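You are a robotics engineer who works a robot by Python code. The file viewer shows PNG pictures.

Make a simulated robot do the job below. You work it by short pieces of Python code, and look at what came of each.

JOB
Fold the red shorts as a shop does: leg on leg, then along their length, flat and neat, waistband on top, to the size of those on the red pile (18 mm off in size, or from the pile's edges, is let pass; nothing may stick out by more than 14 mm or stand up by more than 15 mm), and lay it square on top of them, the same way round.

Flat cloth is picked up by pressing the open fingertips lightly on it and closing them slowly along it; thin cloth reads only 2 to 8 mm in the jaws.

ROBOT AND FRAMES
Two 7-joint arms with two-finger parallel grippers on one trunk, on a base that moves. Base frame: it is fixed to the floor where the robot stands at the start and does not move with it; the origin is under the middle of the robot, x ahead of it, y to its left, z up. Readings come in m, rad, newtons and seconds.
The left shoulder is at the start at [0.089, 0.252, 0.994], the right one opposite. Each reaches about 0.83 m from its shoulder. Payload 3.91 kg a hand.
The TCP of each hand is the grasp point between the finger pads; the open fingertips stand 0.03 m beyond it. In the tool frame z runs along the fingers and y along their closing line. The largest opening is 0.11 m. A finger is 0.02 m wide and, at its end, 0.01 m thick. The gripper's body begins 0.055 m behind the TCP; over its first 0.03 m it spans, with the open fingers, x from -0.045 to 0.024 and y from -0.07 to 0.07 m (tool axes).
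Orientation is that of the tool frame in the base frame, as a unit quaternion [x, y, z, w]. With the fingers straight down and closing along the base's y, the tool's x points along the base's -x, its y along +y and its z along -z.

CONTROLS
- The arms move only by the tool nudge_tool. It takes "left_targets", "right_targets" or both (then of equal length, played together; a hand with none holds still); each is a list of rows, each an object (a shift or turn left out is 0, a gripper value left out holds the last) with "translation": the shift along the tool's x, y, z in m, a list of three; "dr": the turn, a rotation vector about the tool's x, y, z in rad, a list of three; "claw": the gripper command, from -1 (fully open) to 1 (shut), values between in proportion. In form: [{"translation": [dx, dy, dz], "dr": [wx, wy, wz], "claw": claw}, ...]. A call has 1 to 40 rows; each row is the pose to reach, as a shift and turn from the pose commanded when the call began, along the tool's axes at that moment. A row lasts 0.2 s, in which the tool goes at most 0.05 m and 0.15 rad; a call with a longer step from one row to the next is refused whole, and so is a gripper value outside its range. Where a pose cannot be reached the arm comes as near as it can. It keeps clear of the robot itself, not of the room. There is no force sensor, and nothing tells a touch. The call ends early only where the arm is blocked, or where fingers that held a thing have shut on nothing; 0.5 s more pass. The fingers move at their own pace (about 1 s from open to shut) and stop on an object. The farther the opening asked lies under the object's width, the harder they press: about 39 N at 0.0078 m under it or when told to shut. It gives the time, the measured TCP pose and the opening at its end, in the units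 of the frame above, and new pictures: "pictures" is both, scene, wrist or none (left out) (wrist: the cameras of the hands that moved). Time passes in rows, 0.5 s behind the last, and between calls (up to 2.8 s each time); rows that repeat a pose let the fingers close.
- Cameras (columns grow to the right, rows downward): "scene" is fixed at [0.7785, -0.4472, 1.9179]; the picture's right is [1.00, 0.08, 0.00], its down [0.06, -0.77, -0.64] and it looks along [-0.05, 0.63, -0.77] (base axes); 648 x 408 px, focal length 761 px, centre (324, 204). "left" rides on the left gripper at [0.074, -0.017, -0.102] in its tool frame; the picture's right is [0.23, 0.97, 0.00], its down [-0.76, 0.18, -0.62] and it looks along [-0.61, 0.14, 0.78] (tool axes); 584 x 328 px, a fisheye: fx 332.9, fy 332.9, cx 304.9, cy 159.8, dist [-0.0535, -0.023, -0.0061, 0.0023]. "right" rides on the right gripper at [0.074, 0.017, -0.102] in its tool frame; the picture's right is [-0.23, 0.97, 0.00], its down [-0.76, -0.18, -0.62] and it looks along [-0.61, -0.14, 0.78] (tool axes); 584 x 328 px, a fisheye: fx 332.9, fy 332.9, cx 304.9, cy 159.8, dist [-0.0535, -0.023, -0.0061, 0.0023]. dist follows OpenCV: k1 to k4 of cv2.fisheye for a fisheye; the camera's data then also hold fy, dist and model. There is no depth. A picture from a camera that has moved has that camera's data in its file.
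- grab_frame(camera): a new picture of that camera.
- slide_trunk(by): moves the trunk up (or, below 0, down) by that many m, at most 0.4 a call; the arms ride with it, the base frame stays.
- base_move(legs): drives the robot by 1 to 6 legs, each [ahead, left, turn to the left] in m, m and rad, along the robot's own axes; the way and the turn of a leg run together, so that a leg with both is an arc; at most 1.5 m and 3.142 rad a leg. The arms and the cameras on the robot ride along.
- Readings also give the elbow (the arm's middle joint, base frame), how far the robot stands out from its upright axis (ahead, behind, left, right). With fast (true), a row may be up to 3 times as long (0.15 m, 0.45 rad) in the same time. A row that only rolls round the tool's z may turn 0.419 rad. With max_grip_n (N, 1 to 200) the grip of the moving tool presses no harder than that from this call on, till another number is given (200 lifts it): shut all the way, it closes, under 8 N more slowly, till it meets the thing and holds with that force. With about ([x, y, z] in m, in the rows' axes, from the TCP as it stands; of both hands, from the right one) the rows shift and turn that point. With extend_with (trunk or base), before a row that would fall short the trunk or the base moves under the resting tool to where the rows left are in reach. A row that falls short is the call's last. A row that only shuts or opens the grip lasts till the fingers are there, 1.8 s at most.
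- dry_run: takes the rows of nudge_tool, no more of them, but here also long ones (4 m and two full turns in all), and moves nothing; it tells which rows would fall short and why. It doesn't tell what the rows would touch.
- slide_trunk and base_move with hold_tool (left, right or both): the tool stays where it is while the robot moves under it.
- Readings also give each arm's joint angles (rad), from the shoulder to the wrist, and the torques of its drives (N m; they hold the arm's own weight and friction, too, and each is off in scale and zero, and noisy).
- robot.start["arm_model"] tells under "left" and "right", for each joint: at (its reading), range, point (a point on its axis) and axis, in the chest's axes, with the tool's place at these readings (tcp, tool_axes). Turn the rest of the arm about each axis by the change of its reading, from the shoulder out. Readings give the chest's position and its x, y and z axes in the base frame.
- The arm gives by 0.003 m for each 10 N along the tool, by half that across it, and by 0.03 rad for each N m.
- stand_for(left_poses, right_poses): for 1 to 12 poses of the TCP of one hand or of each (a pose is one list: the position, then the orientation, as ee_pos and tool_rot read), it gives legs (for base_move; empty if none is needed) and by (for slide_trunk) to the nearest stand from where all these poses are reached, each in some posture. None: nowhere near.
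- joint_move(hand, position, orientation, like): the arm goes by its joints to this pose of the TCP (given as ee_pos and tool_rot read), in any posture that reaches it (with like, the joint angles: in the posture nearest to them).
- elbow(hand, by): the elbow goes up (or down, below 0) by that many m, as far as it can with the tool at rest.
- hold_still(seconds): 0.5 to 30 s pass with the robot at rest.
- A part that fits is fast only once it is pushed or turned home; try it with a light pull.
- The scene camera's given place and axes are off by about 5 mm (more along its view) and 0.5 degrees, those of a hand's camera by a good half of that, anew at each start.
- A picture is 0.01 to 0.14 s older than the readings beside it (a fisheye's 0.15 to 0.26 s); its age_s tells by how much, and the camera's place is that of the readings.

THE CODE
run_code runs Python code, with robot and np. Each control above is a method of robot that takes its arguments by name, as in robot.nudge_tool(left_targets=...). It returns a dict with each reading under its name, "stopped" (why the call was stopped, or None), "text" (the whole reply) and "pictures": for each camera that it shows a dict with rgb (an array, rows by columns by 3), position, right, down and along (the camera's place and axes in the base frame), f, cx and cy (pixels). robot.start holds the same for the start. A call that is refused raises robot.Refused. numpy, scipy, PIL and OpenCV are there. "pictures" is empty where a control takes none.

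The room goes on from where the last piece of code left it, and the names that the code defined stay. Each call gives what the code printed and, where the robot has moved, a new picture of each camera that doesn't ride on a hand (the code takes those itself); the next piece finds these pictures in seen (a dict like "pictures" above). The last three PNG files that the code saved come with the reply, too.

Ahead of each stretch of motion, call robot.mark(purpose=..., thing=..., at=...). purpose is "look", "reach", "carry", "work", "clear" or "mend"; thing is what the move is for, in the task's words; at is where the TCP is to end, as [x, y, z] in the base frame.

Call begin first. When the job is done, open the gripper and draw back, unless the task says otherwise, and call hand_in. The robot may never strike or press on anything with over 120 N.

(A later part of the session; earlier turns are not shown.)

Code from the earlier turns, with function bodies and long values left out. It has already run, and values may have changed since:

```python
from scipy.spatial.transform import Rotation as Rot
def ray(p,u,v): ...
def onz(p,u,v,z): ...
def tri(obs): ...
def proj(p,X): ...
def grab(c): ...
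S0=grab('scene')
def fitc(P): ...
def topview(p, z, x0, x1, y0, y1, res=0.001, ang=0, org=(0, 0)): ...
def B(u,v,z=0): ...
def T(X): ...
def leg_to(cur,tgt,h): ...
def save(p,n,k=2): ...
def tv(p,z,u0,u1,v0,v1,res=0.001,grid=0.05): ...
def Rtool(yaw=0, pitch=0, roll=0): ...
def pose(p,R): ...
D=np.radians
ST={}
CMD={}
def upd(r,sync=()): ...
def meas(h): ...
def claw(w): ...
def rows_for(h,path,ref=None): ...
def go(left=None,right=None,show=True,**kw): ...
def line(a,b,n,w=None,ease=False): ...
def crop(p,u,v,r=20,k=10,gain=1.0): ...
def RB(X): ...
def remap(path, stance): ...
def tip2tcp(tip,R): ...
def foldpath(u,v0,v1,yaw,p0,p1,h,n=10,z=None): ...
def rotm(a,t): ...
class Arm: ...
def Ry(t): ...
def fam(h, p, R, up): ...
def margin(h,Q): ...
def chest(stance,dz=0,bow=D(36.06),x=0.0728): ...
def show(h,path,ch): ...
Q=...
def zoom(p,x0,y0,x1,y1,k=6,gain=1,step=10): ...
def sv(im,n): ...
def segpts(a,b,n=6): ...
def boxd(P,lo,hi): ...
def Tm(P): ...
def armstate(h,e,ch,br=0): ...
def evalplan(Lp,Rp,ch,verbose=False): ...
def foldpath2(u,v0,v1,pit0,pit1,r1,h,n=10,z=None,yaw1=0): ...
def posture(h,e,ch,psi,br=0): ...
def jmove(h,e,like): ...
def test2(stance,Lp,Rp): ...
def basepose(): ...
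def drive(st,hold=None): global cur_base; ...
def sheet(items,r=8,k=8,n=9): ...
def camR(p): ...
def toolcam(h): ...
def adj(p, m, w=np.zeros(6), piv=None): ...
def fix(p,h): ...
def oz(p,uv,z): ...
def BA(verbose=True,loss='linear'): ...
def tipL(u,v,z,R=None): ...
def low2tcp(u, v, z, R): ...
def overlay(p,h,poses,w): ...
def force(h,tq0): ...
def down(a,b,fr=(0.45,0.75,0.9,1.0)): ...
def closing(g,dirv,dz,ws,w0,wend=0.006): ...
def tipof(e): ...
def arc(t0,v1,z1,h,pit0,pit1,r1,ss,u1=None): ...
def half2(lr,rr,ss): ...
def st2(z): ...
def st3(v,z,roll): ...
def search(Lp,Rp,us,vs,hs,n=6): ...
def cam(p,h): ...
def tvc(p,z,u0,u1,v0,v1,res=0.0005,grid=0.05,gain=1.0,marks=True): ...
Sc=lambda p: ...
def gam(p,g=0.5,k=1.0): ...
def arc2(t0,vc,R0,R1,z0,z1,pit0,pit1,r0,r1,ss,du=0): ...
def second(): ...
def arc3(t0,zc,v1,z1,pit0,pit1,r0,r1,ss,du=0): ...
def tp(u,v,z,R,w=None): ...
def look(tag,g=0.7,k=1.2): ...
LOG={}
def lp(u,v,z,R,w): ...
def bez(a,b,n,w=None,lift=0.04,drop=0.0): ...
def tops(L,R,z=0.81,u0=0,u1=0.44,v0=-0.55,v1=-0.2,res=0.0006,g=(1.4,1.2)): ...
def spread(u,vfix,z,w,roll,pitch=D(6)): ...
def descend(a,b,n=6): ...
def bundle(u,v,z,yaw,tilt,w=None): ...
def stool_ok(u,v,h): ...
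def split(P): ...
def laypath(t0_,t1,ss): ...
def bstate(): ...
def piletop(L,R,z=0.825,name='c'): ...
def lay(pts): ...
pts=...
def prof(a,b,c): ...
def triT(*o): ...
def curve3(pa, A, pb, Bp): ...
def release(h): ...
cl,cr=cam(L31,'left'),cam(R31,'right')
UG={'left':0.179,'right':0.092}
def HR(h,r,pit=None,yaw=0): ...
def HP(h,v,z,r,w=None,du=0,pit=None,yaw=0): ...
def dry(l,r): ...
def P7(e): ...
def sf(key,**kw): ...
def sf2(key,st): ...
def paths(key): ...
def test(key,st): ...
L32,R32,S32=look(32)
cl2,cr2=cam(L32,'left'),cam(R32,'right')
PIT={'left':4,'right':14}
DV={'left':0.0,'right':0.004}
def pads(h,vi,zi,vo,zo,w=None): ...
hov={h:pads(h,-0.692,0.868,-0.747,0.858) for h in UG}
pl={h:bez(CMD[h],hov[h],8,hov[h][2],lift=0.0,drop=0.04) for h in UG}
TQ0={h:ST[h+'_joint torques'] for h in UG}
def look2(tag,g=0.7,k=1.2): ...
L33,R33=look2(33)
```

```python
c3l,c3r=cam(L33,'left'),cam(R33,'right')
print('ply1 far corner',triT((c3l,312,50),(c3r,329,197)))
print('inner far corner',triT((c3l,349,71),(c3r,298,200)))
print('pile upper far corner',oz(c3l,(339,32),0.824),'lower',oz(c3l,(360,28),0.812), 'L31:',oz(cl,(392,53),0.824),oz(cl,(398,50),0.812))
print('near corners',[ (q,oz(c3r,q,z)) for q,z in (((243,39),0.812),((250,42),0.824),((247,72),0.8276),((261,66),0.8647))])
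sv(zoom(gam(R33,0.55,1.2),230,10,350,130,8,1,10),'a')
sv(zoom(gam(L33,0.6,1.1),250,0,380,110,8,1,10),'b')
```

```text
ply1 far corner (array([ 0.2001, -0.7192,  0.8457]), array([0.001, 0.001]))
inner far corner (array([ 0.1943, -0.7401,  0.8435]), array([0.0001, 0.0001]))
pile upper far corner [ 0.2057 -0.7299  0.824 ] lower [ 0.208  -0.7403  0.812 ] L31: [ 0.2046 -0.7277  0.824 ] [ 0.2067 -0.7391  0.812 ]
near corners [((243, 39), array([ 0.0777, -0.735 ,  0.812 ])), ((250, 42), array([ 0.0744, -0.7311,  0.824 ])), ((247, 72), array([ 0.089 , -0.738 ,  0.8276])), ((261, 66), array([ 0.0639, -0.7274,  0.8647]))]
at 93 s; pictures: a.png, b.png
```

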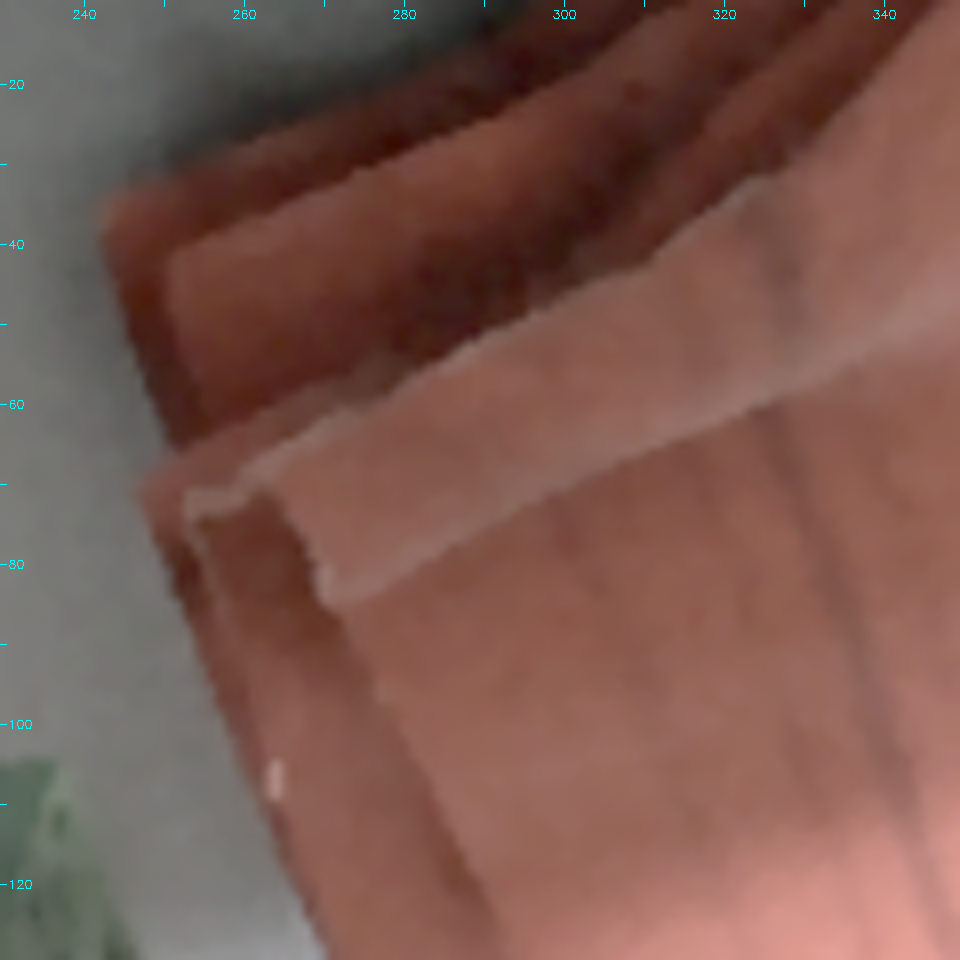

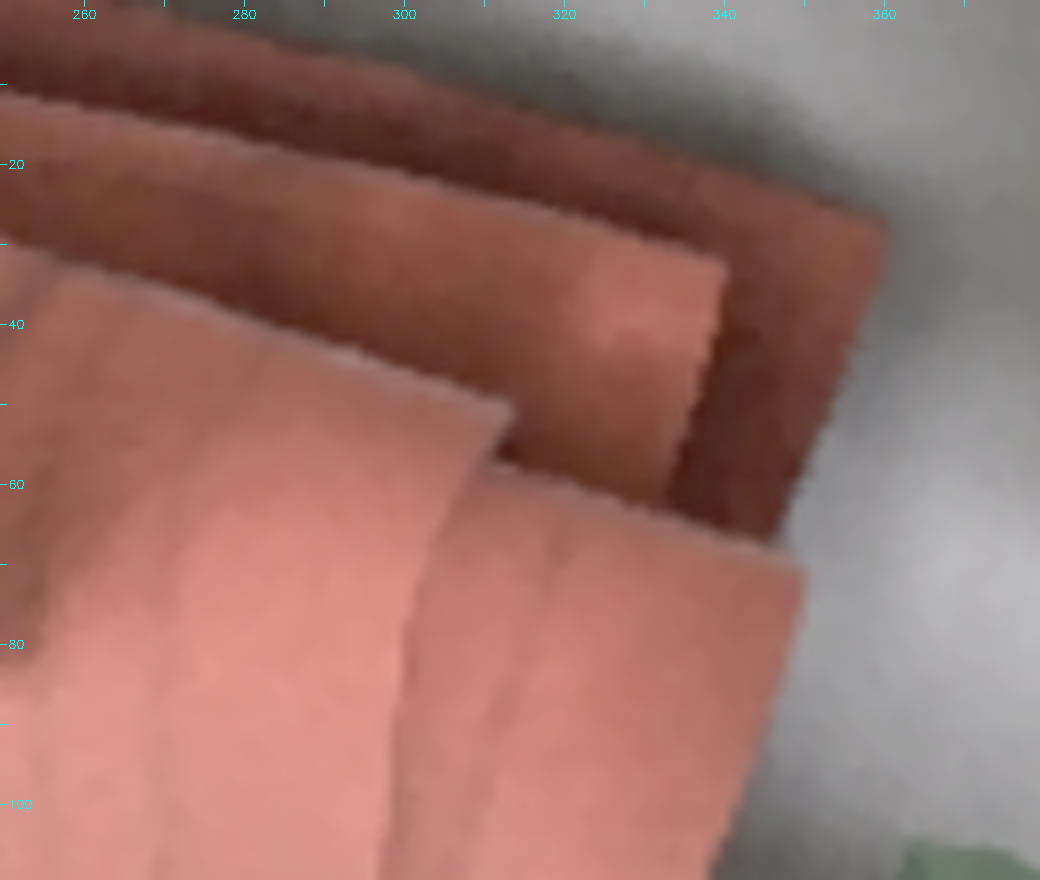

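```python
robot.mark(purpose='mend',thing='red shorts: press on the waistband to pinch it',at=[float(x) for x in pads('left',-0.692,0.836,-0.747,0.826)[0]])
zi={'left':0.843,'right':0.843}
def down(zi,n=1):
    P={h:line(CMD[h],pads(h,-0.692,zi[h],-0.747,zi[h]-0.010),n) for h in UG}
    r=go(P['left'],P['right'],show=False)
    o={}
    for h in UG:
        e=1000*(T(meas(h)[0])-T(CMD[h][0]));o[h]=(e[2],force(h,TQ0[h]));print(h,'zi',round(zi[h],4),'err',np.round(e,1),'F',o[h][1])
    return o
o=down(zi,3)
for i in range(5):
    todo=[h for h in UG if o[h][0]<1.0]
    if not todo: break
    for h in todo: zi[h]-=0.003
    o=down(zi)
L34,R34=look2(34)
```

```text
left zi 0.843 err [-0.6 -0.5  0.9] F 1.6
right zi 0.843 err [-0.6 -1.8  0.2] F 0.9
left zi 0.84 err [ 0.  -0.7  0.1] F 1.3
right zi 0.84 err [-0.6 -2.  -0.6] F -0.3
left zi 0.837 err [-0.2 -0.8  0.6] F 2.4
right zi 0.837 err [-0.6 -1.8  0.1] F 1.1
left zi 0.834 err [-0.3 -1.2  2.6] F 7.6
right zi 0.834 err [-1.1 -2.   1.2] F 2.5
at 96 s; pictures: scene, a.png
```

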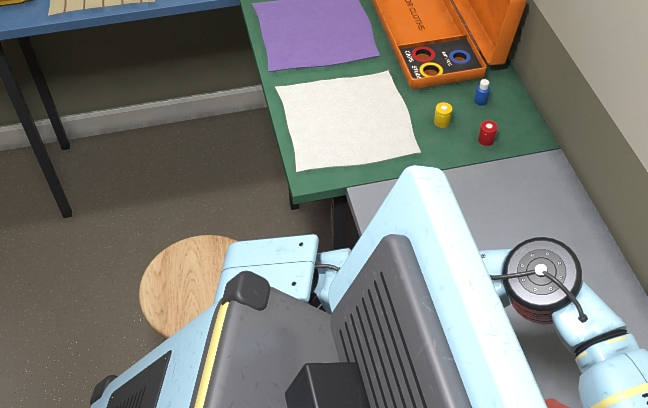

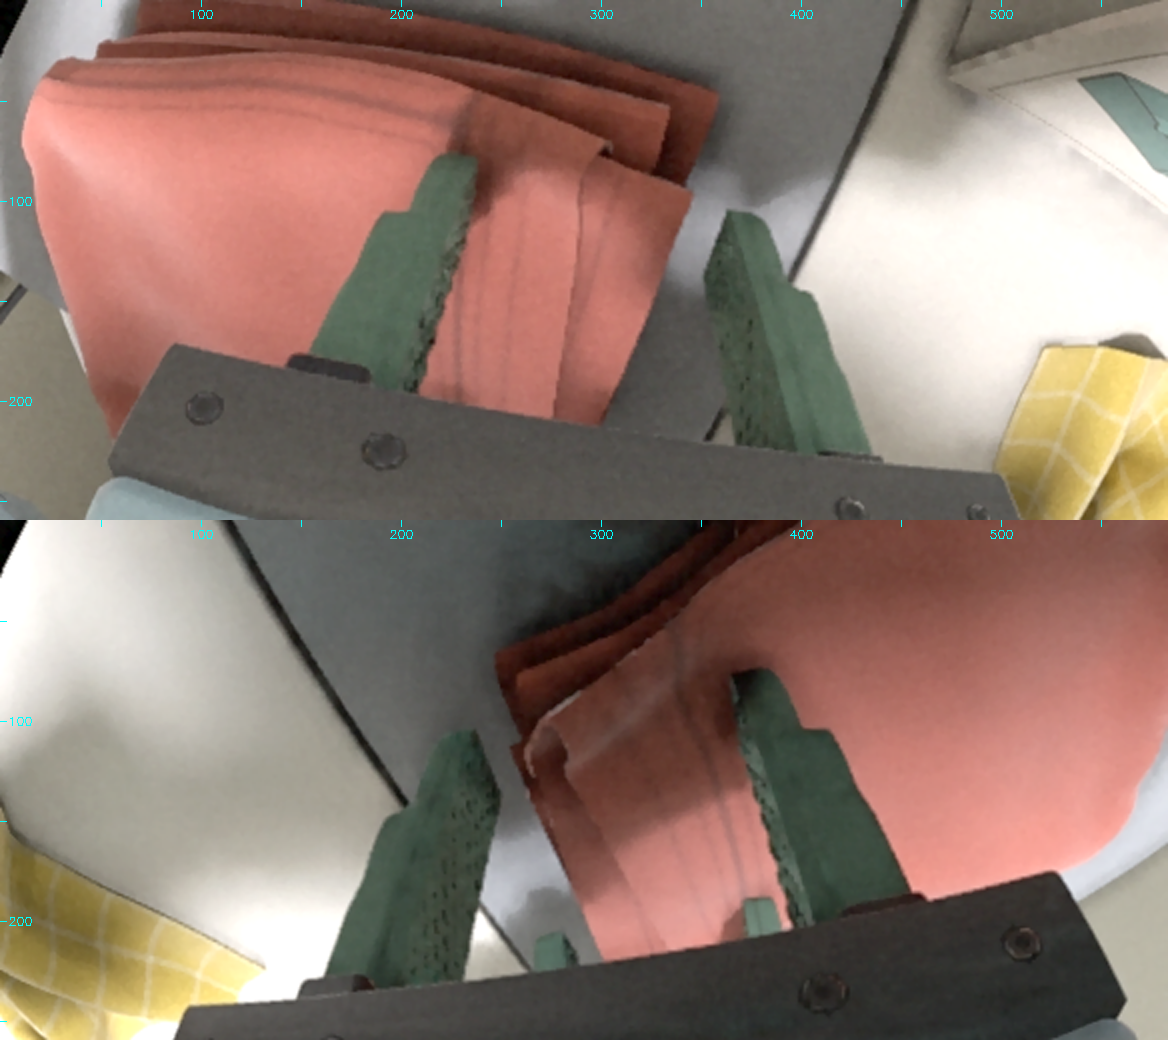

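```python
ZI={'left':0.8350,'right':0.8337}
P={}
for h in UG:
    z=ZI[h];seq=[pads(h,-0.692,z,-0.745,z-0.005),pads(h,-0.692,z,-0.741,z-0.0012)]
    for vo in np.arange(-0.736,-0.7015,0.0048):
        vi=-0.692-0.12*(vo+0.741)
        seq.append(pads(h,vi,z,vo,z-0.025*(vi-vo)))
    last=seq[-1]; seq.append((last[0],last[1],0.0)); P[h]=seq
    print([round(e[2],4) for e in seq])
print(dry(P['left'],P['right']))
robot.mark(purpose='mend',thing='red shorts: pinch the waistband',at=[float(x) for x in P['left'][-1][0]])
r=go(P['left'],P['right'])
print([force(h,TQ0[h]) for h in UG])
L35,R35=look2(35)
```

```text
[0.0532, 0.049, 0.0434, 0.038, 0.0327, 0.0273, 0.0219, 0.0165, 0.0111, 0.0058, 0.0]
[0.0532, 0.049, 0.0434, 0.038, 0.0327, 0.0273, 0.0219, 0.0165, 0.0111, 0.0058, 0.0]
every row is in reach
left cmd [ 0.1821 -0.7013  0.8628] err mm [-1.  -3.3  4.5] rot err [-0.006 -0.006 -0.002] w 0.0081 tq [15.47, 1.44, 4.58, -2.18, -0.5, -0.61, 0.07]
right cmd [ 0.0829 -0.6952  0.867 ] err mm [-0.1 -2.   2.5] rot err [-0.    -0.005 -0.002] w 0.0076 tq [12.85, 0.03, 5.87, 3.11, 0.49, 0.63, -0.06]
[10.3, 6.0]
at 104 s; pictures: scene, a.png
```

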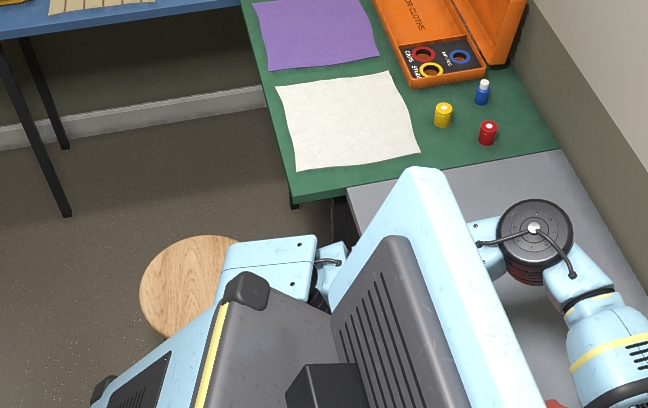

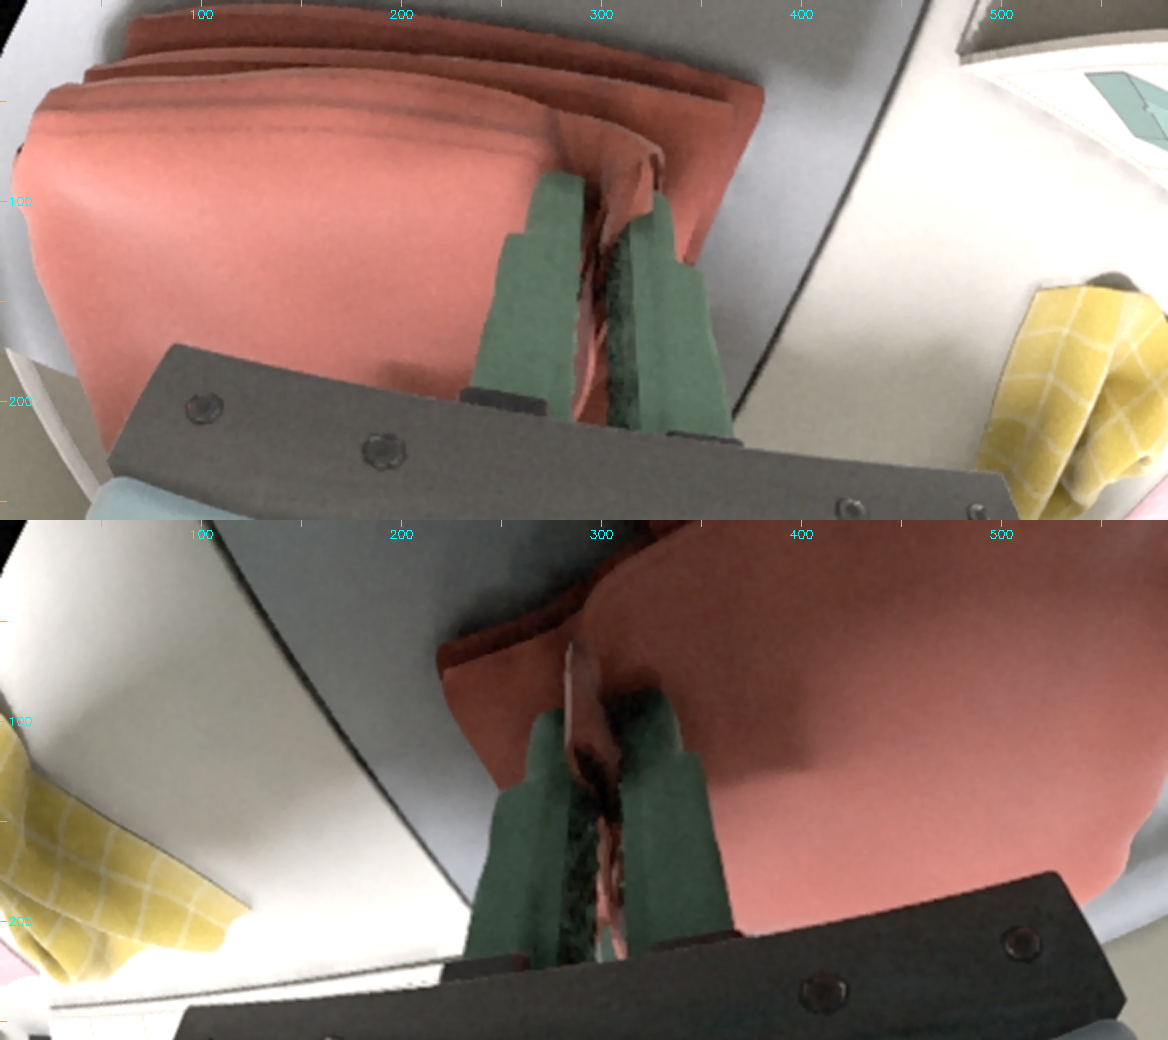

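```python
from scipy.interpolate import PchipInterpolator as PC
def spl(keys,n,ease=True):
    K=np.array(keys,float); s=np.r_[0,np.cumsum(np.hypot(*np.diff(K[:,:2],axis=0).T))]; f=PC(s,K)
    t=np.arange(1,n+1)/n
    if ease: t=0.4*t+0.6*(0.5-0.5*np.cos(np.pi*t))
    return f(t*s[-1])
DU={'left':0.0,'right':0.0}
def two(K,w=None): return [HP('left',k[0]+DV['left'],k[1],k[2],w,DU['left']) for k in K],[HP('right',k[0]+DV['right'],k[1],k[3],w,DU['right']) for k in K]
K=spl([(-0.699,0.837,1.5,1.5),(-0.692,0.90,0,5),(-0.69,0.99,-5,12),(-0.71,1.08,-10,19),(-0.745,1.14,-12,22)],14)
l,r_=two(K)
print(dry(l,r_))
robot.mark(purpose='mend',thing='red shorts: lift by the waistband to lay them again',at=[float(x) for x in l[-1][0]])
r=go(l,r_); KC=K[-1]
L36,R36=look2(36)
```

```text
every row is in reach
left cmd [ 0.1821 -0.7398  1.1666] err mm [-0.8 -1.5  0.3] rot err [ 0.006 -0.004  0.002] w 0.0051 tq [17.77, 2.96, 5.36, -2.86, 0.04, 0.33, 0.09]
right cmd [ 0.0829 -0.7509  1.1689] err mm [-0.9 -0.9 -0.2] rot err [-0.004 -0.001  0.   ] w 0.0043 tq [15.46, 1.03, 5.45, 0.23, -0.07, 0.69, 0.02]
at 108 s; pictures: scene, a.png
```

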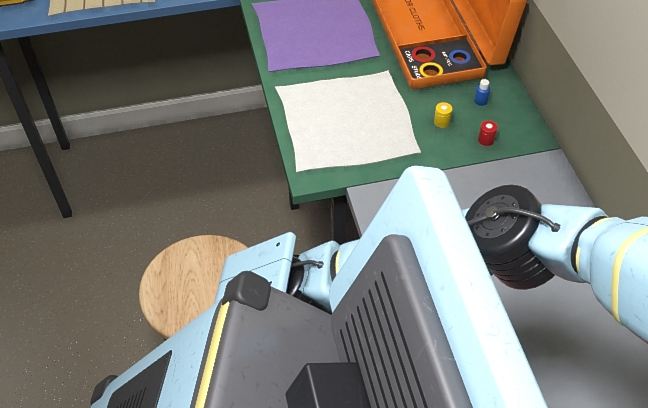

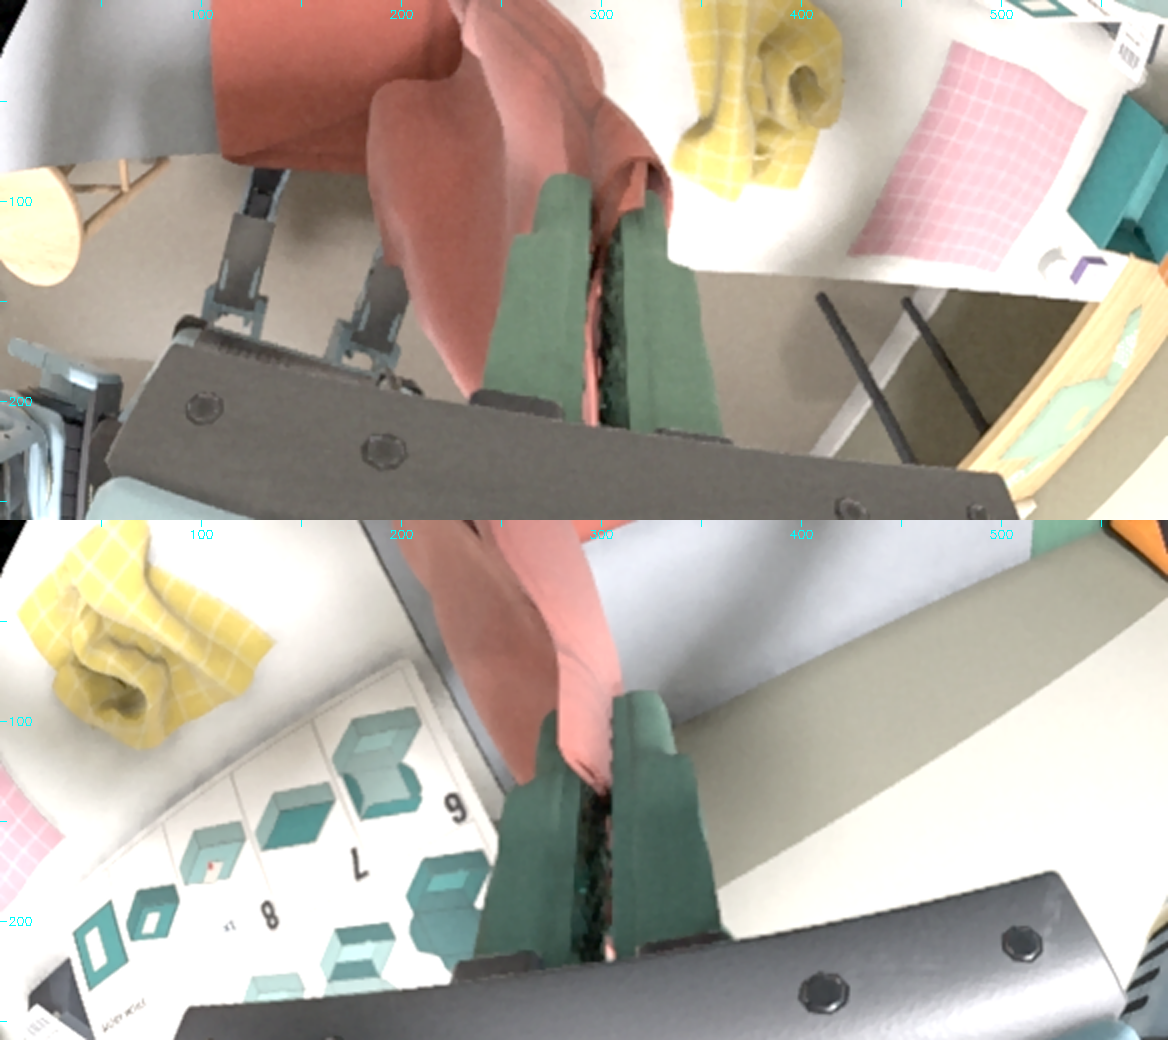

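```python
sv(zoom(gam(L36,0.8,1.1),160,0,350,210,5,1,10),'a')
sv(zoom(gam(R36,0.9,1.0),180,0,350,160,6,1,10),'b')
c6l,c6r=cam(L36,'left'),cam(R36,'right')
print(T(np.array(c6l['position'])),T(np.array(c6r['position'])))
for q in [(190,42),(184,60),(190,130),(225,38),(232,15),(235,195),(300,45)]:
    print(q,[oz(c6l,q,z)[:2].round(3).tolist() for z in (0.83,0.86,0.92,1.0)])
for q in [(200,5),(245,5),(287,5),(230,90),(260,128)]:
    print('R',q,[oz(c6r,q,z)[:2].round(3).tolist() for z in (0.85,0.92,1.0,1.08)])
```

```text
[ 0.2599 -0.7079  1.2623] [-0.0069 -0.766   1.2431]
(190, 42) [[0.068, -0.673], [0.081, -0.675], [0.108, -0.68], [0.143, -0.687]]
(184, 60) [[0.039, -0.666], [0.054, -0.669], [0.085, -0.675], [0.126, -0.682]]
(190, 130) [[-0.091, -0.679], [-0.066, -0.681], [-0.018, -0.685], [0.047, -0.69]]
(225, 38) [[0.077, -0.722], [0.09, -0.721], [0.115, -0.719], [0.149, -0.716]]
(232, 15) [[0.113, -0.727], [0.123, -0.726], [0.143, -0.723], [0.17, -0.719]]
(235, 195) [[-0.254, -0.769], [-0.218, -0.765], [-0.147, -0.756], [-0.052, -0.745]]
(300, 45) [[0.077, -0.83], [0.09, -0.822], [0.115, -0.805], [0.149, -0.782]]
R (200, 5) [[0.126, -0.759], [0.103, -0.76], [0.076, -0.761], [0.048, -0.763]]
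R (245, 5) [[0.154, -0.707], [0.125, -0.718], [0.092, -0.73], [0.06, -0.742]]
R (287, 5) [[0.178, -0.655], [0.145, -0.675], [0.108, -0.697], [0.07, -0.72]]
R (230, 90) [[0.265, -0.771], [0.217, -0.77], [0.161, -0.769], [0.106, -0.768]]
R (260, 128) [[0.358, -0.756], [0.293, -0.758], [0.219, -0.76], [0.145, -0.762]]
at 108 s; pictures: a.png, b.png
```

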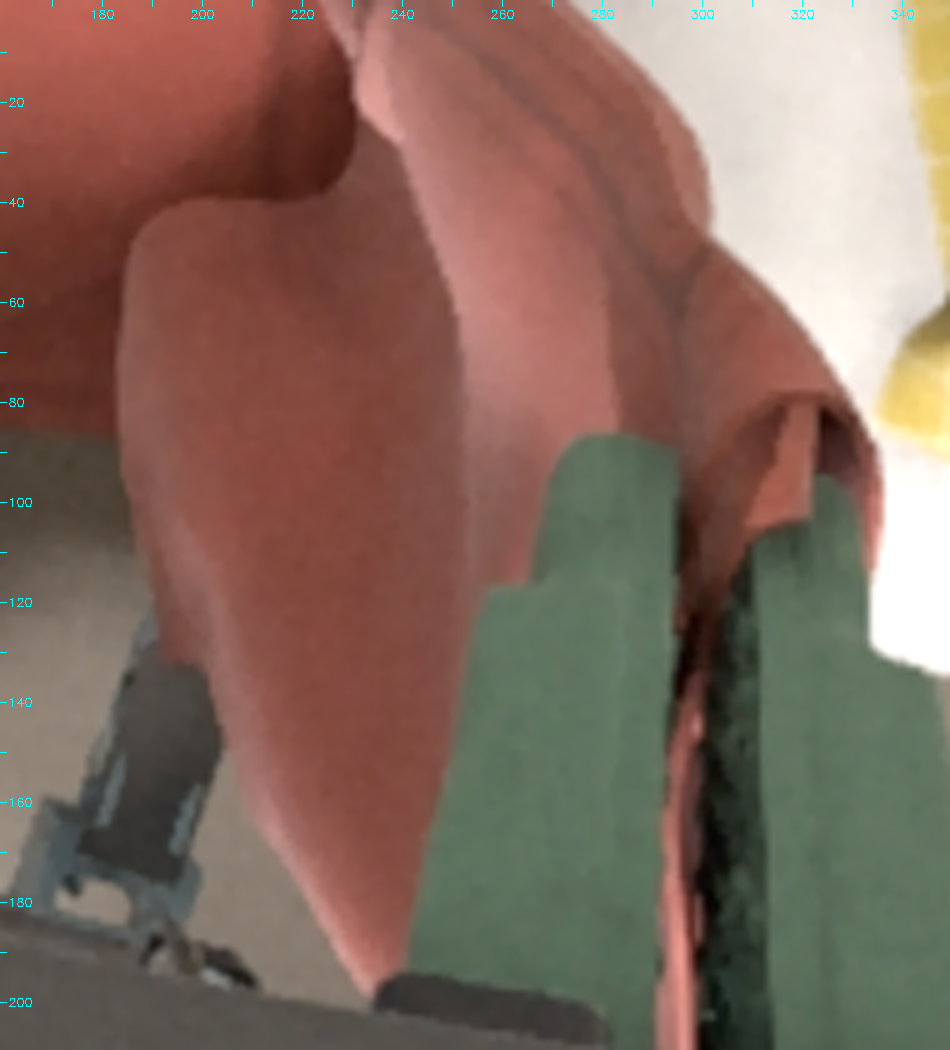

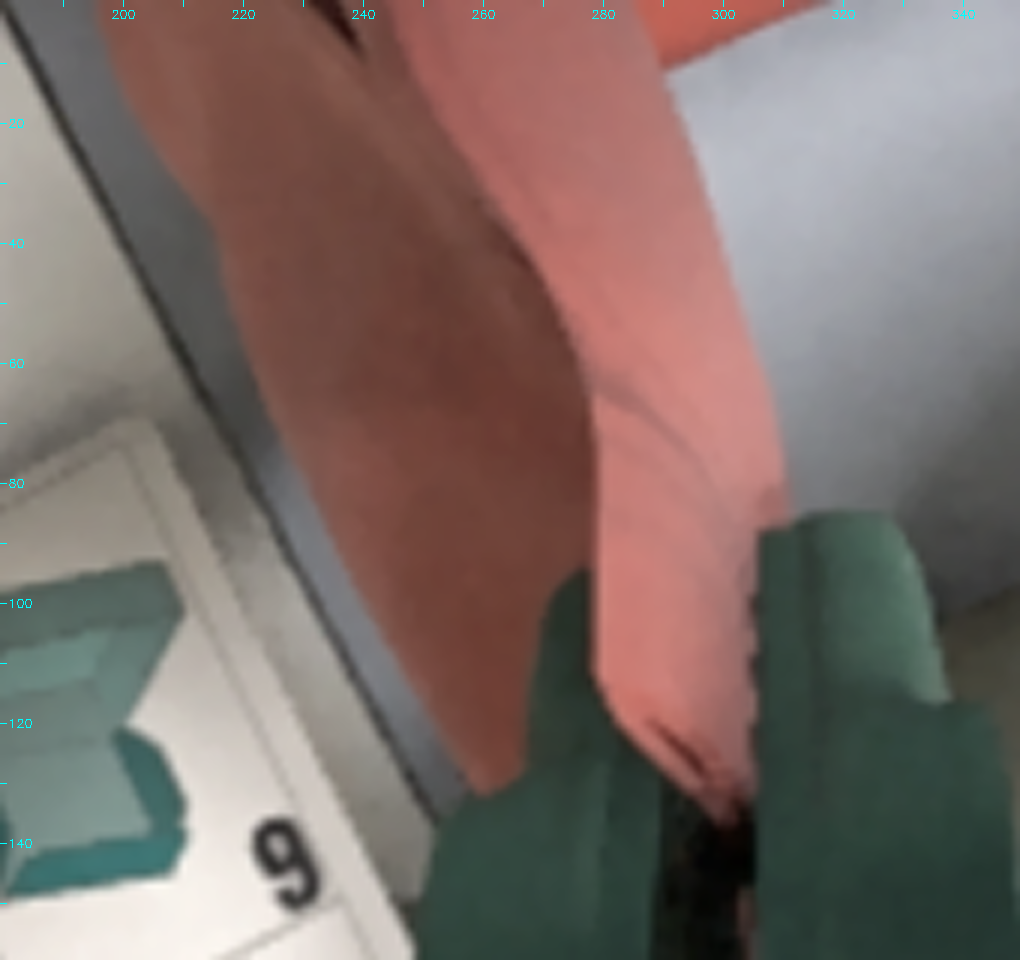

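```python
for k in [10,11,12,13,17,18,19,20,21,22,24,25,27,28,35,36]:
    s=LOG[k][3];print(k,s['clock'],s['left_grip_width'],s['right_grip_width'])
sv(np.hstack([zoom(gam(L35,0.6,1.1),260,40,370,200,5,1,10),zoom(gam(R35,0.45,1.2),240,40,350,200,5,1,10)]),'a')
sv(zoom(gam(R36,0.6,1.0),200,0,330,150,7,1,10),'b')
```

```text
10 40.8 0.0497 0.0497
11 42.3 0.0497 0.0497
12 43.7 0.034 0.0497
13 45.6 0.034 0.0497
17 56.5 0.0459 0.0459
18 60.1 0.01 0.0076
19 61.6 0.01 0.0076
20 63.6 0.01 0.0076
21 70.8 0.0086 0.0073
22 70.8 0.0086 0.0073
24 78.4 0.0086 0.0073
25 80.3 0.0084 0.0073
27 83.1 0.0084 0.0073
28 85.1 0.0084 0.0073
35 103.8 0.0081 0.0076
36 107.2 0.0051 0.0043
at 108 s; pictures: a.png, b.png
```

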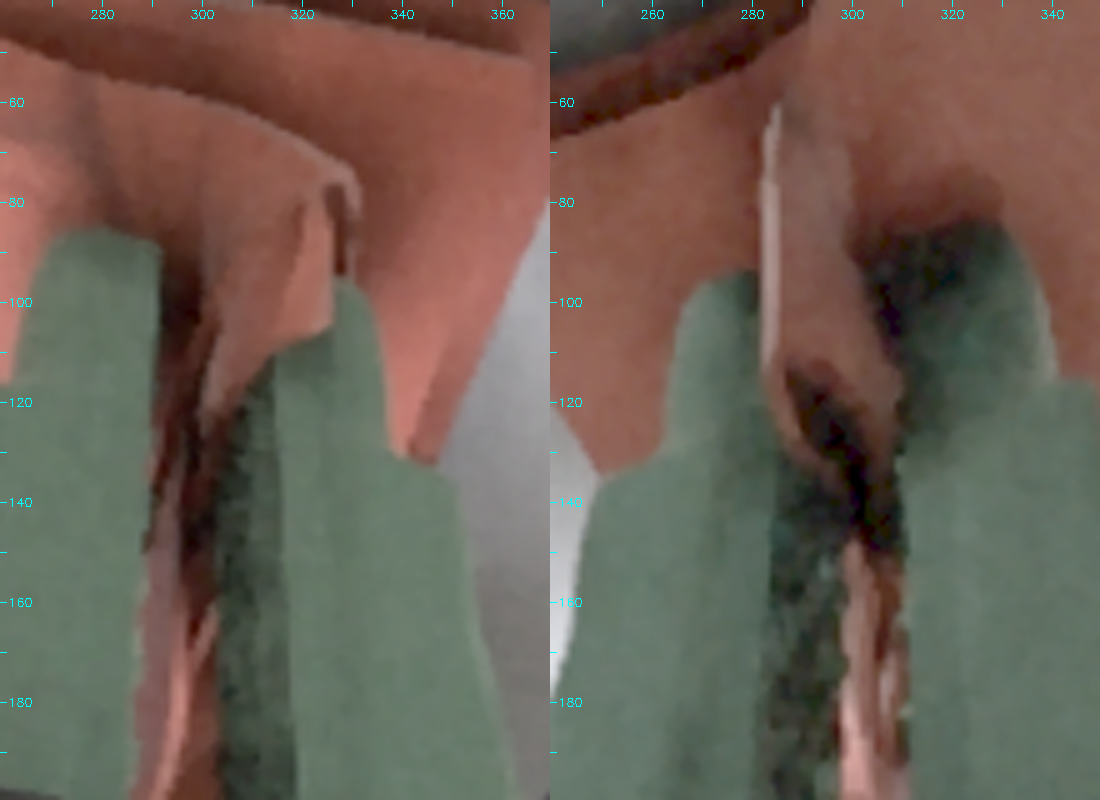

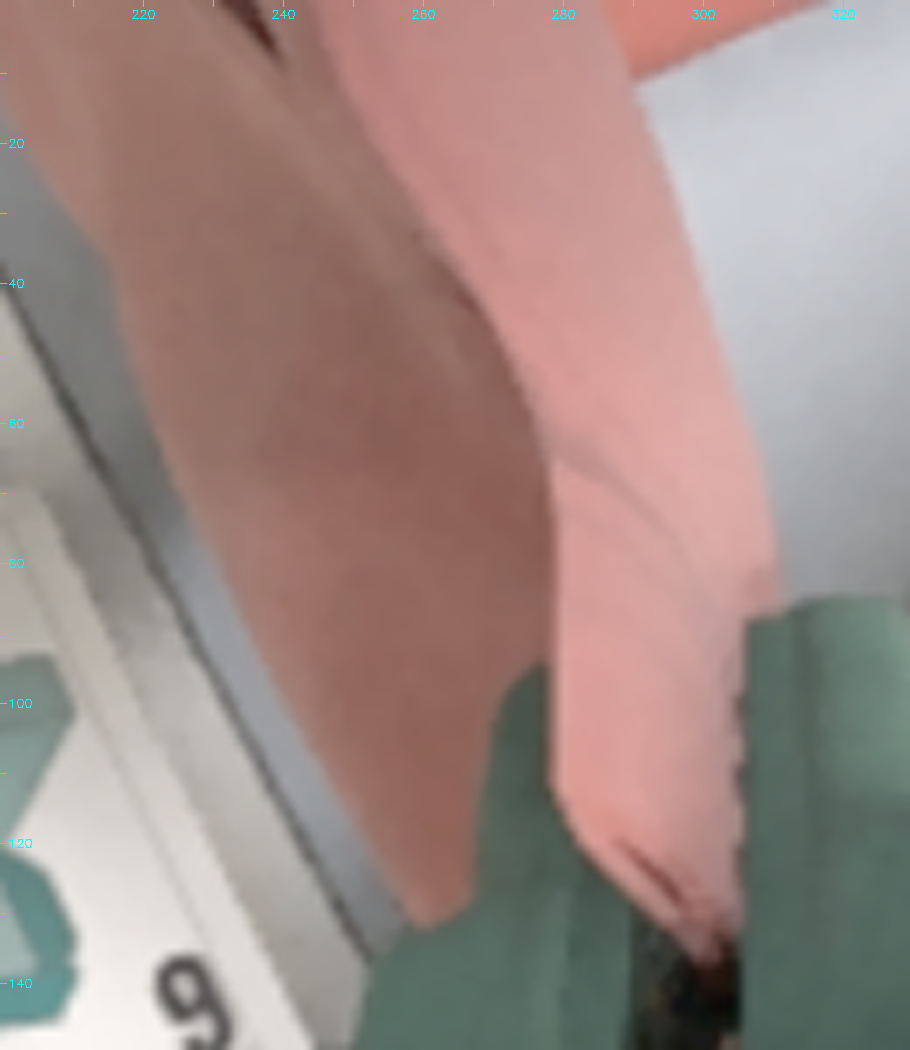

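```python
K=np.vstack([spl([tuple(KC),(-0.775,1.135,-14,22),(-0.79,1.120,-15,22)],4),
             spl([(-0.79,1.120,-15,22),(-0.775,1.107,-14,22),(-0.70,1.099,-8,23),(-0.635,1.086,-3,25)],11)])
l,r_=two(K)
print(dry(l,r_)); print(np.round(K,3))
```

```text
every row is in reach
[[ -0.756   1.139 -12.711  22.   ]
 [ -0.771   1.136 -13.742  22.   ]
 [ -0.784   1.129 -14.582  22.   ]
 [ -0.79    1.12  -15.     22.   ]
 [ -0.784   1.114 -14.639  22.   ]
 [ -0.775   1.107 -14.024  22.   ]
 [ -0.762   1.105 -13.035  22.055]
 [ -0.745   1.103 -11.656  22.242]
 [ -0.725   1.101 -10.02   22.548]
 [ -0.705   1.1    -8.367  22.913]
 [ -0.686   1.097  -6.888  23.314]
 [ -0.669   1.094  -5.559  23.801]
 [ -0.654   1.09   -4.44   24.29 ]
 [ -0.643   1.088  -3.578  24.706]
 [ -0.635   1.086  -3.     25.   ]]
at 111 s; pictures: scene
```

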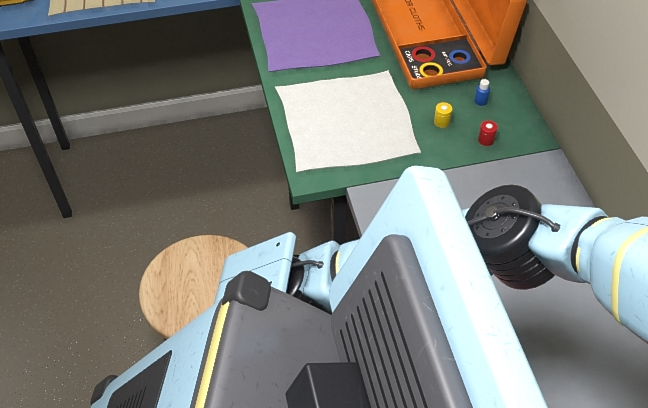

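```python
robot.mark(purpose='mend',thing='red shorts: draw the hems onto the red pile',at=[float(x) for x in l[-1][0]])
r=go(l,r_); KC=K[-1]
L37,R37=look2(37)
piletop(L37,R37,0.833,'c')
```

```text
left cmd [ 0.1821 -0.6344  1.1132] err mm [-0.2 -1.5  0. ] rot err [0.002 0.003 0.003] w 0.0051 tq [16.69, -0.49, 7.11, -3.6, 0.04, -0.06, -0.01]
right cmd [ 0.0829 -0.6423  1.1143] err mm [-0.7 -1.6 -0.7] rot err [ 0.002 -0.003 -0.   ] w 0.0043 tq [14.75, 3.6, 6.77, 0.36, -0.15, 0.88, -0.06]
at 115 s; pictures: scene, a.png, c.png
```

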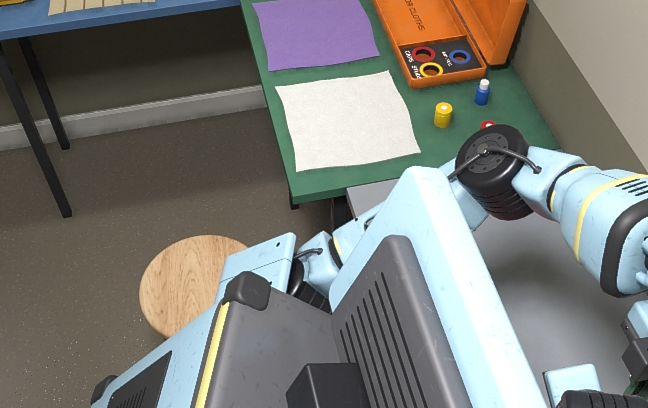

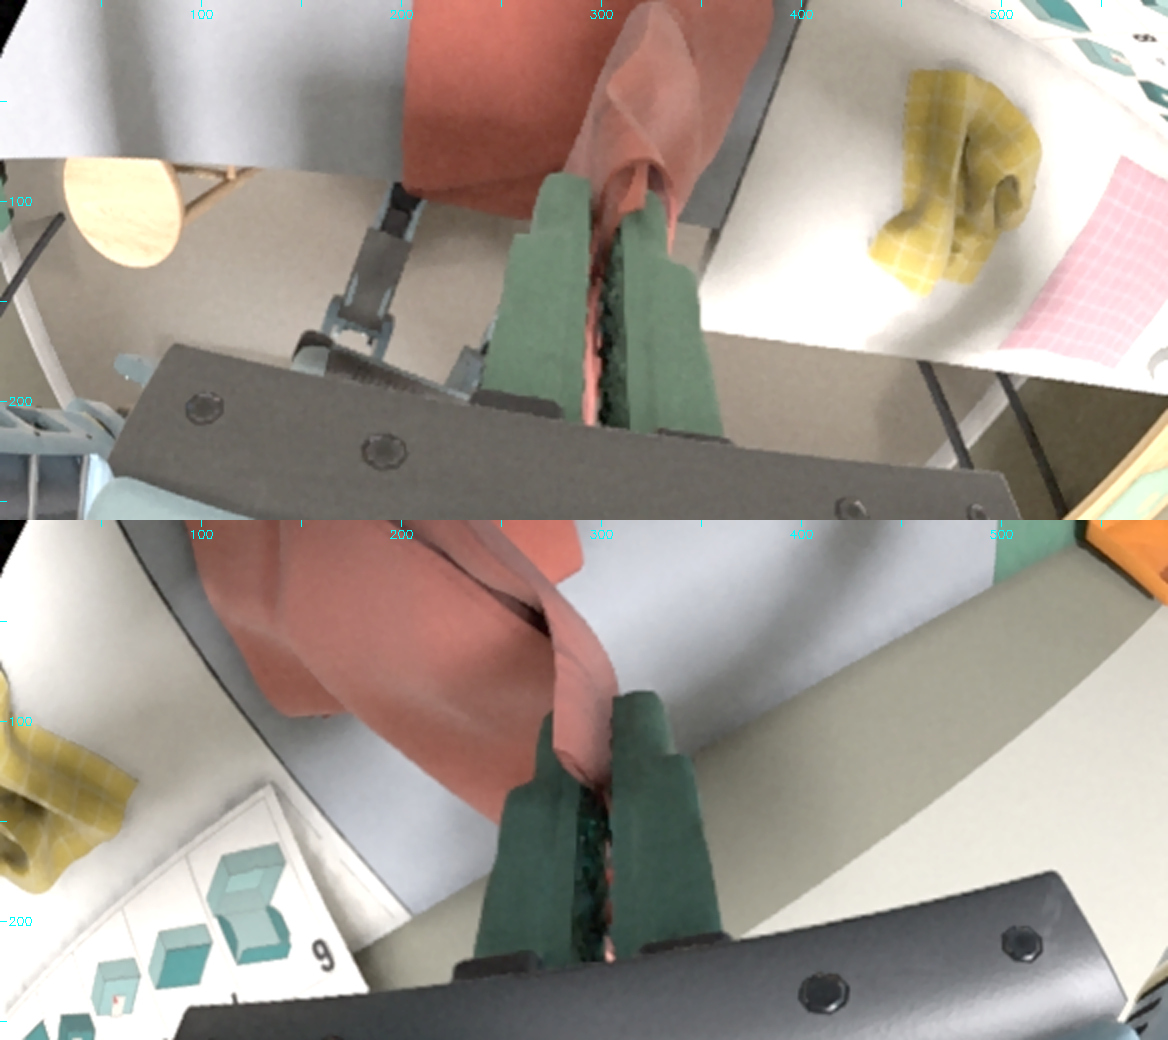

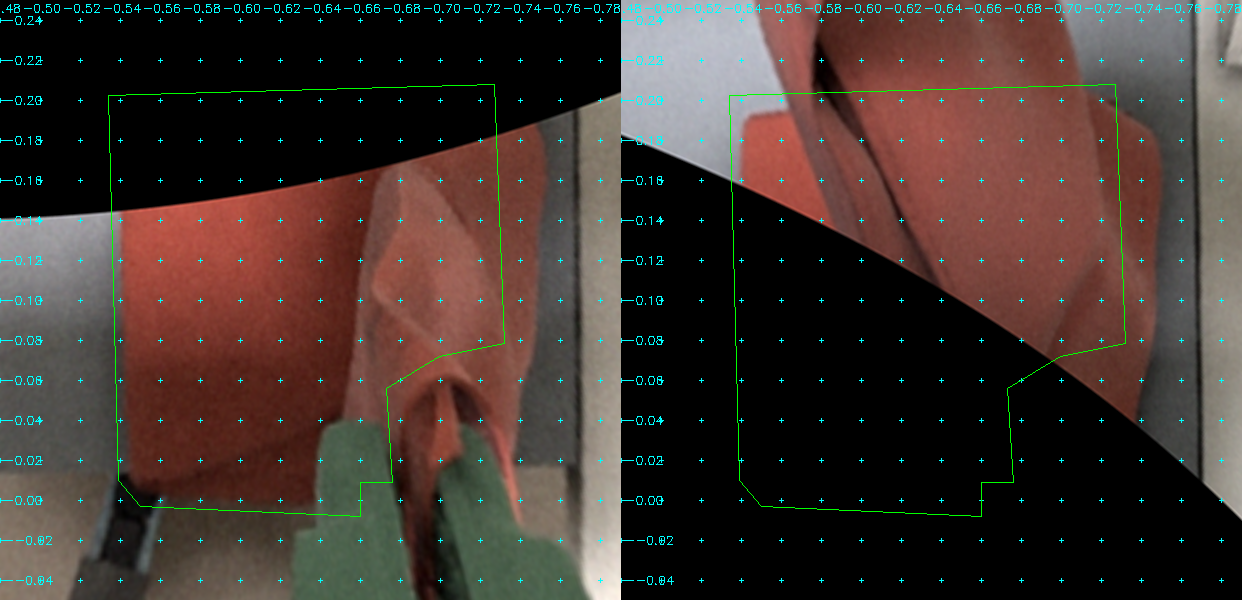

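```python
K=spl([tuple(KC),(-0.60,1.085,-2,27),(-0.574,1.079,0,30),(-0.553,1.05,0,32),(-0.543,1.015,0,32)],10)
l,r_=two(K)
t=dry(l,r_);print(t); print(np.round(K,3))
if t.startswith('every'):
    robot.mark(purpose='mend',thing='red shorts: lay the legs on the red pile',at=[float(x) for x in l[-1][0]])
    r=go(l,r_); KC=K[-1]
    L38,R38=look2(38)
    piletop(L38,R38,0.835,'c')
```

```text
every row is in reach
[[-0.628  1.086 -2.928 25.251]
 [-0.617  1.086 -2.647 25.829]
 [-0.602  1.085 -2.1   26.818]
 [-0.585  1.083 -0.776 28.611]
 [-0.57   1.077  0.    30.407]
 [-0.559  1.062  0.    31.64 ]
 [-0.552  1.047  0.    32.   ]
 [-0.547  1.033  0.    32.   ]
 [-0.544  1.022  0.    32.   ]
 [-0.543  1.015  0.    32.   ]]
left cmd [ 0.1821 -0.544   1.0422] err mm [ 0.1 -1.3  0.7] rot err [0.002 0.001 0.001] w 0.0051 tq [15.7, -2.96, 7.63, -3.76, 0.03, -0.09, 0.0]
right cmd [ 0.0829 -0.5534  1.0416] err mm [-0.3 -1.8 -0.2] rot err [-0.002 -0.    -0.001] w 0.0043 tq [15.35, 2.72, 7.0, 0.26, -0.15, 0.72, 0.01]
at 118 s; pictures: scene, a.png, c.png
```

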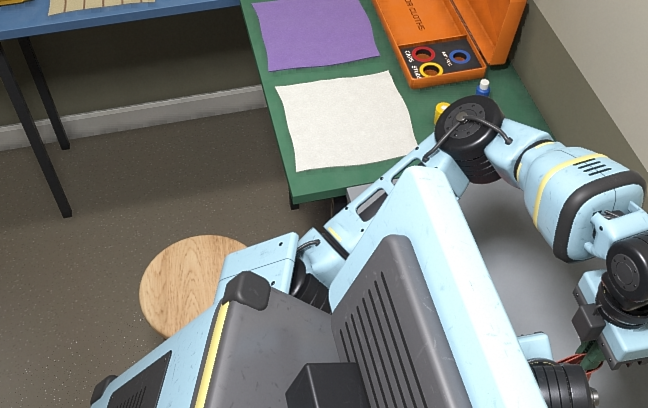

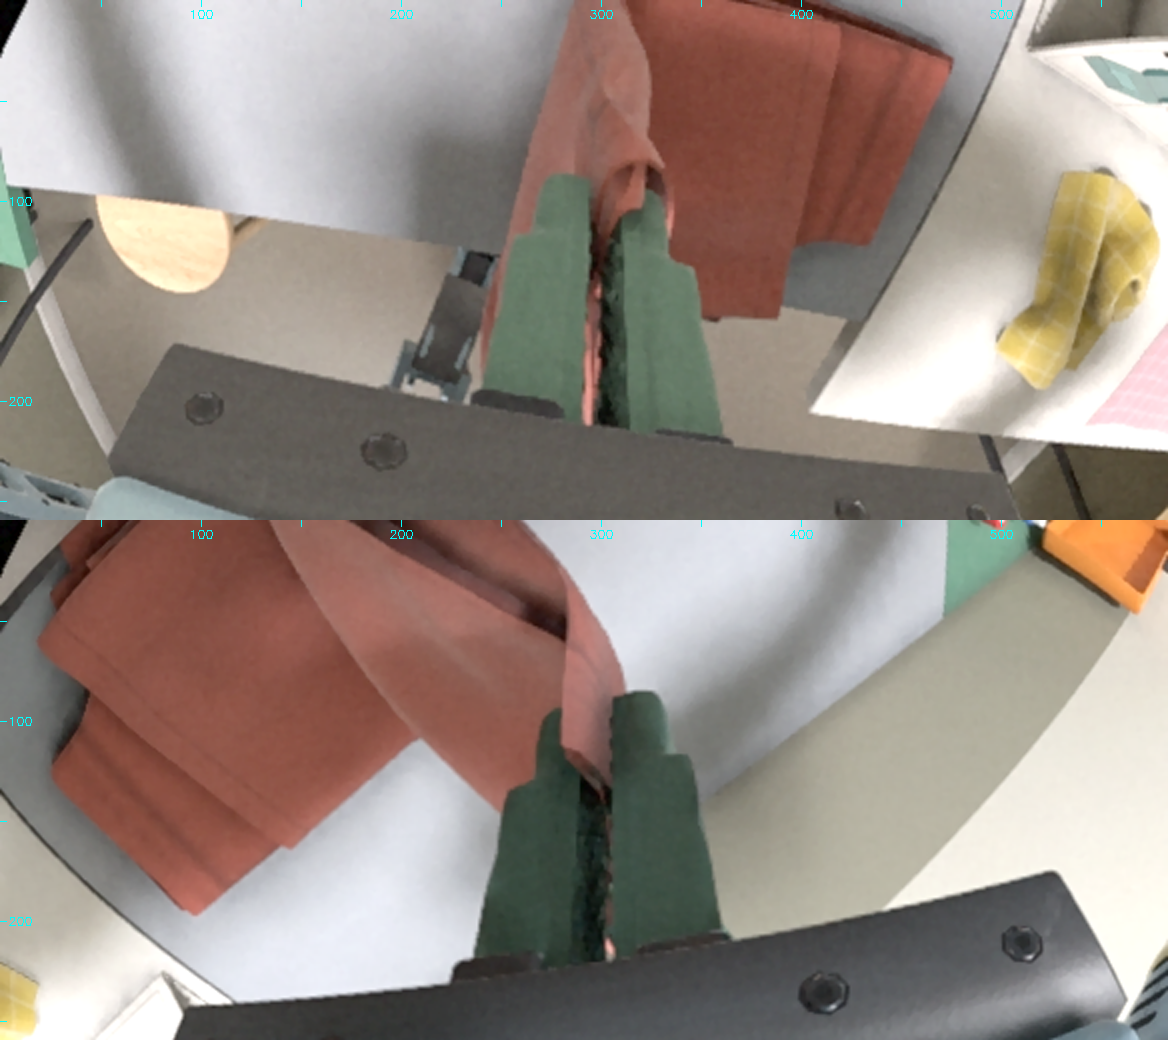

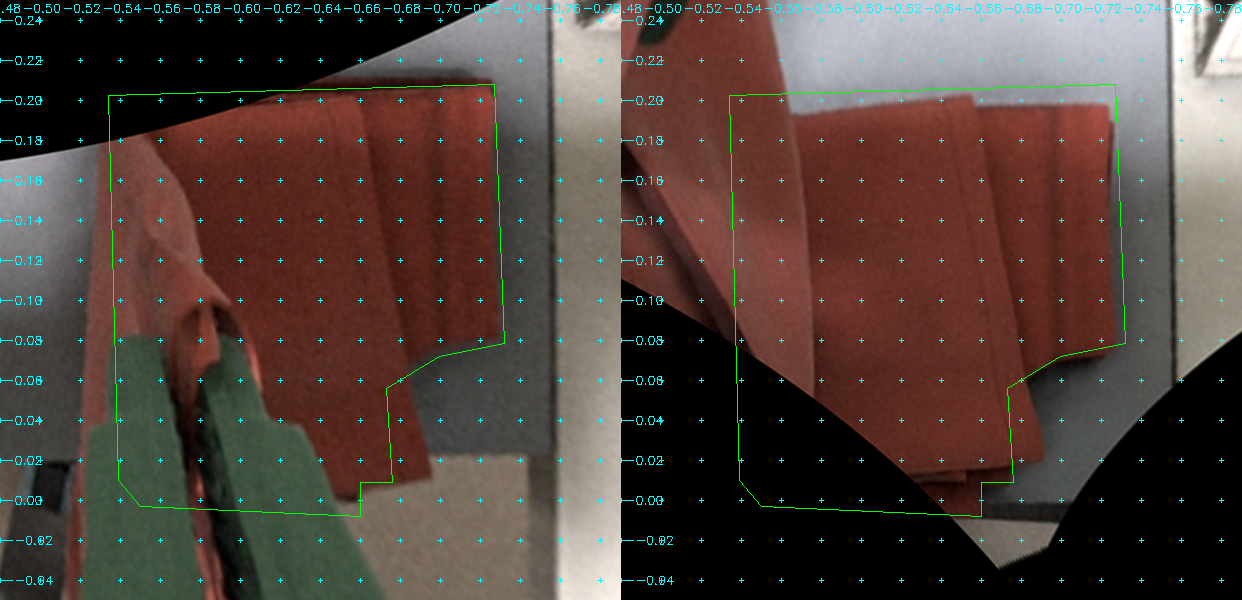

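```python
S0=dict(Sc); S0['rgb']=robot.start['pictures']['scene']['rgb']
pts={'Lhem out':(379,188),'Lhem in':(407,271),'crotch':(483,270),'Rhem in':(419,297),'Rhem out':(456,400),'waist L':(557,192),'waist C':(587,247),'waist R':(623,311),'centre seam':(573,251)}
Q={k:oz(S0,v,0.803)[:2] for k,v in pts.items()}
e1=Q['centre seam']-Q['crotch'];e1/=np.linalg.norm(e1);e2=np.array([-e1[1],e1[0]])
for k in Q: print(k,np.round([(Q[k]-Q['crotch'])@e1,(Q[k]-Q['crotch'])@e2],3))
c8l,c8r=cam(L38,'left'),cam(R38,'right')
print('hem near',triT((c8l,389,158),(c8r,19,60)),'hem far',triT((c8l,419,16),(c8r,145,164)))
print('pile far waist',triT((c8l,475,33),(c8r,97,197)),'near',triT((c8l,433,121),(c8r,26,124)))
sv(zoom(gam(R38,0.7,1.2),0,0,320,210,4,1,20),'a')
sv(zoom(gam(L38,0.7,1.2),220,0,490,210,4,1,20),'b')
```

```text
Traceback (most recent call last):
  File "code101", line 1, in <module>
    S0=dict(Sc); S0['rgb']=robot.start['pictures']['scene']['rgb']
TypeError: 'function' object is not iterable
at 118 s; pictures: none, as the robot has not moved
```

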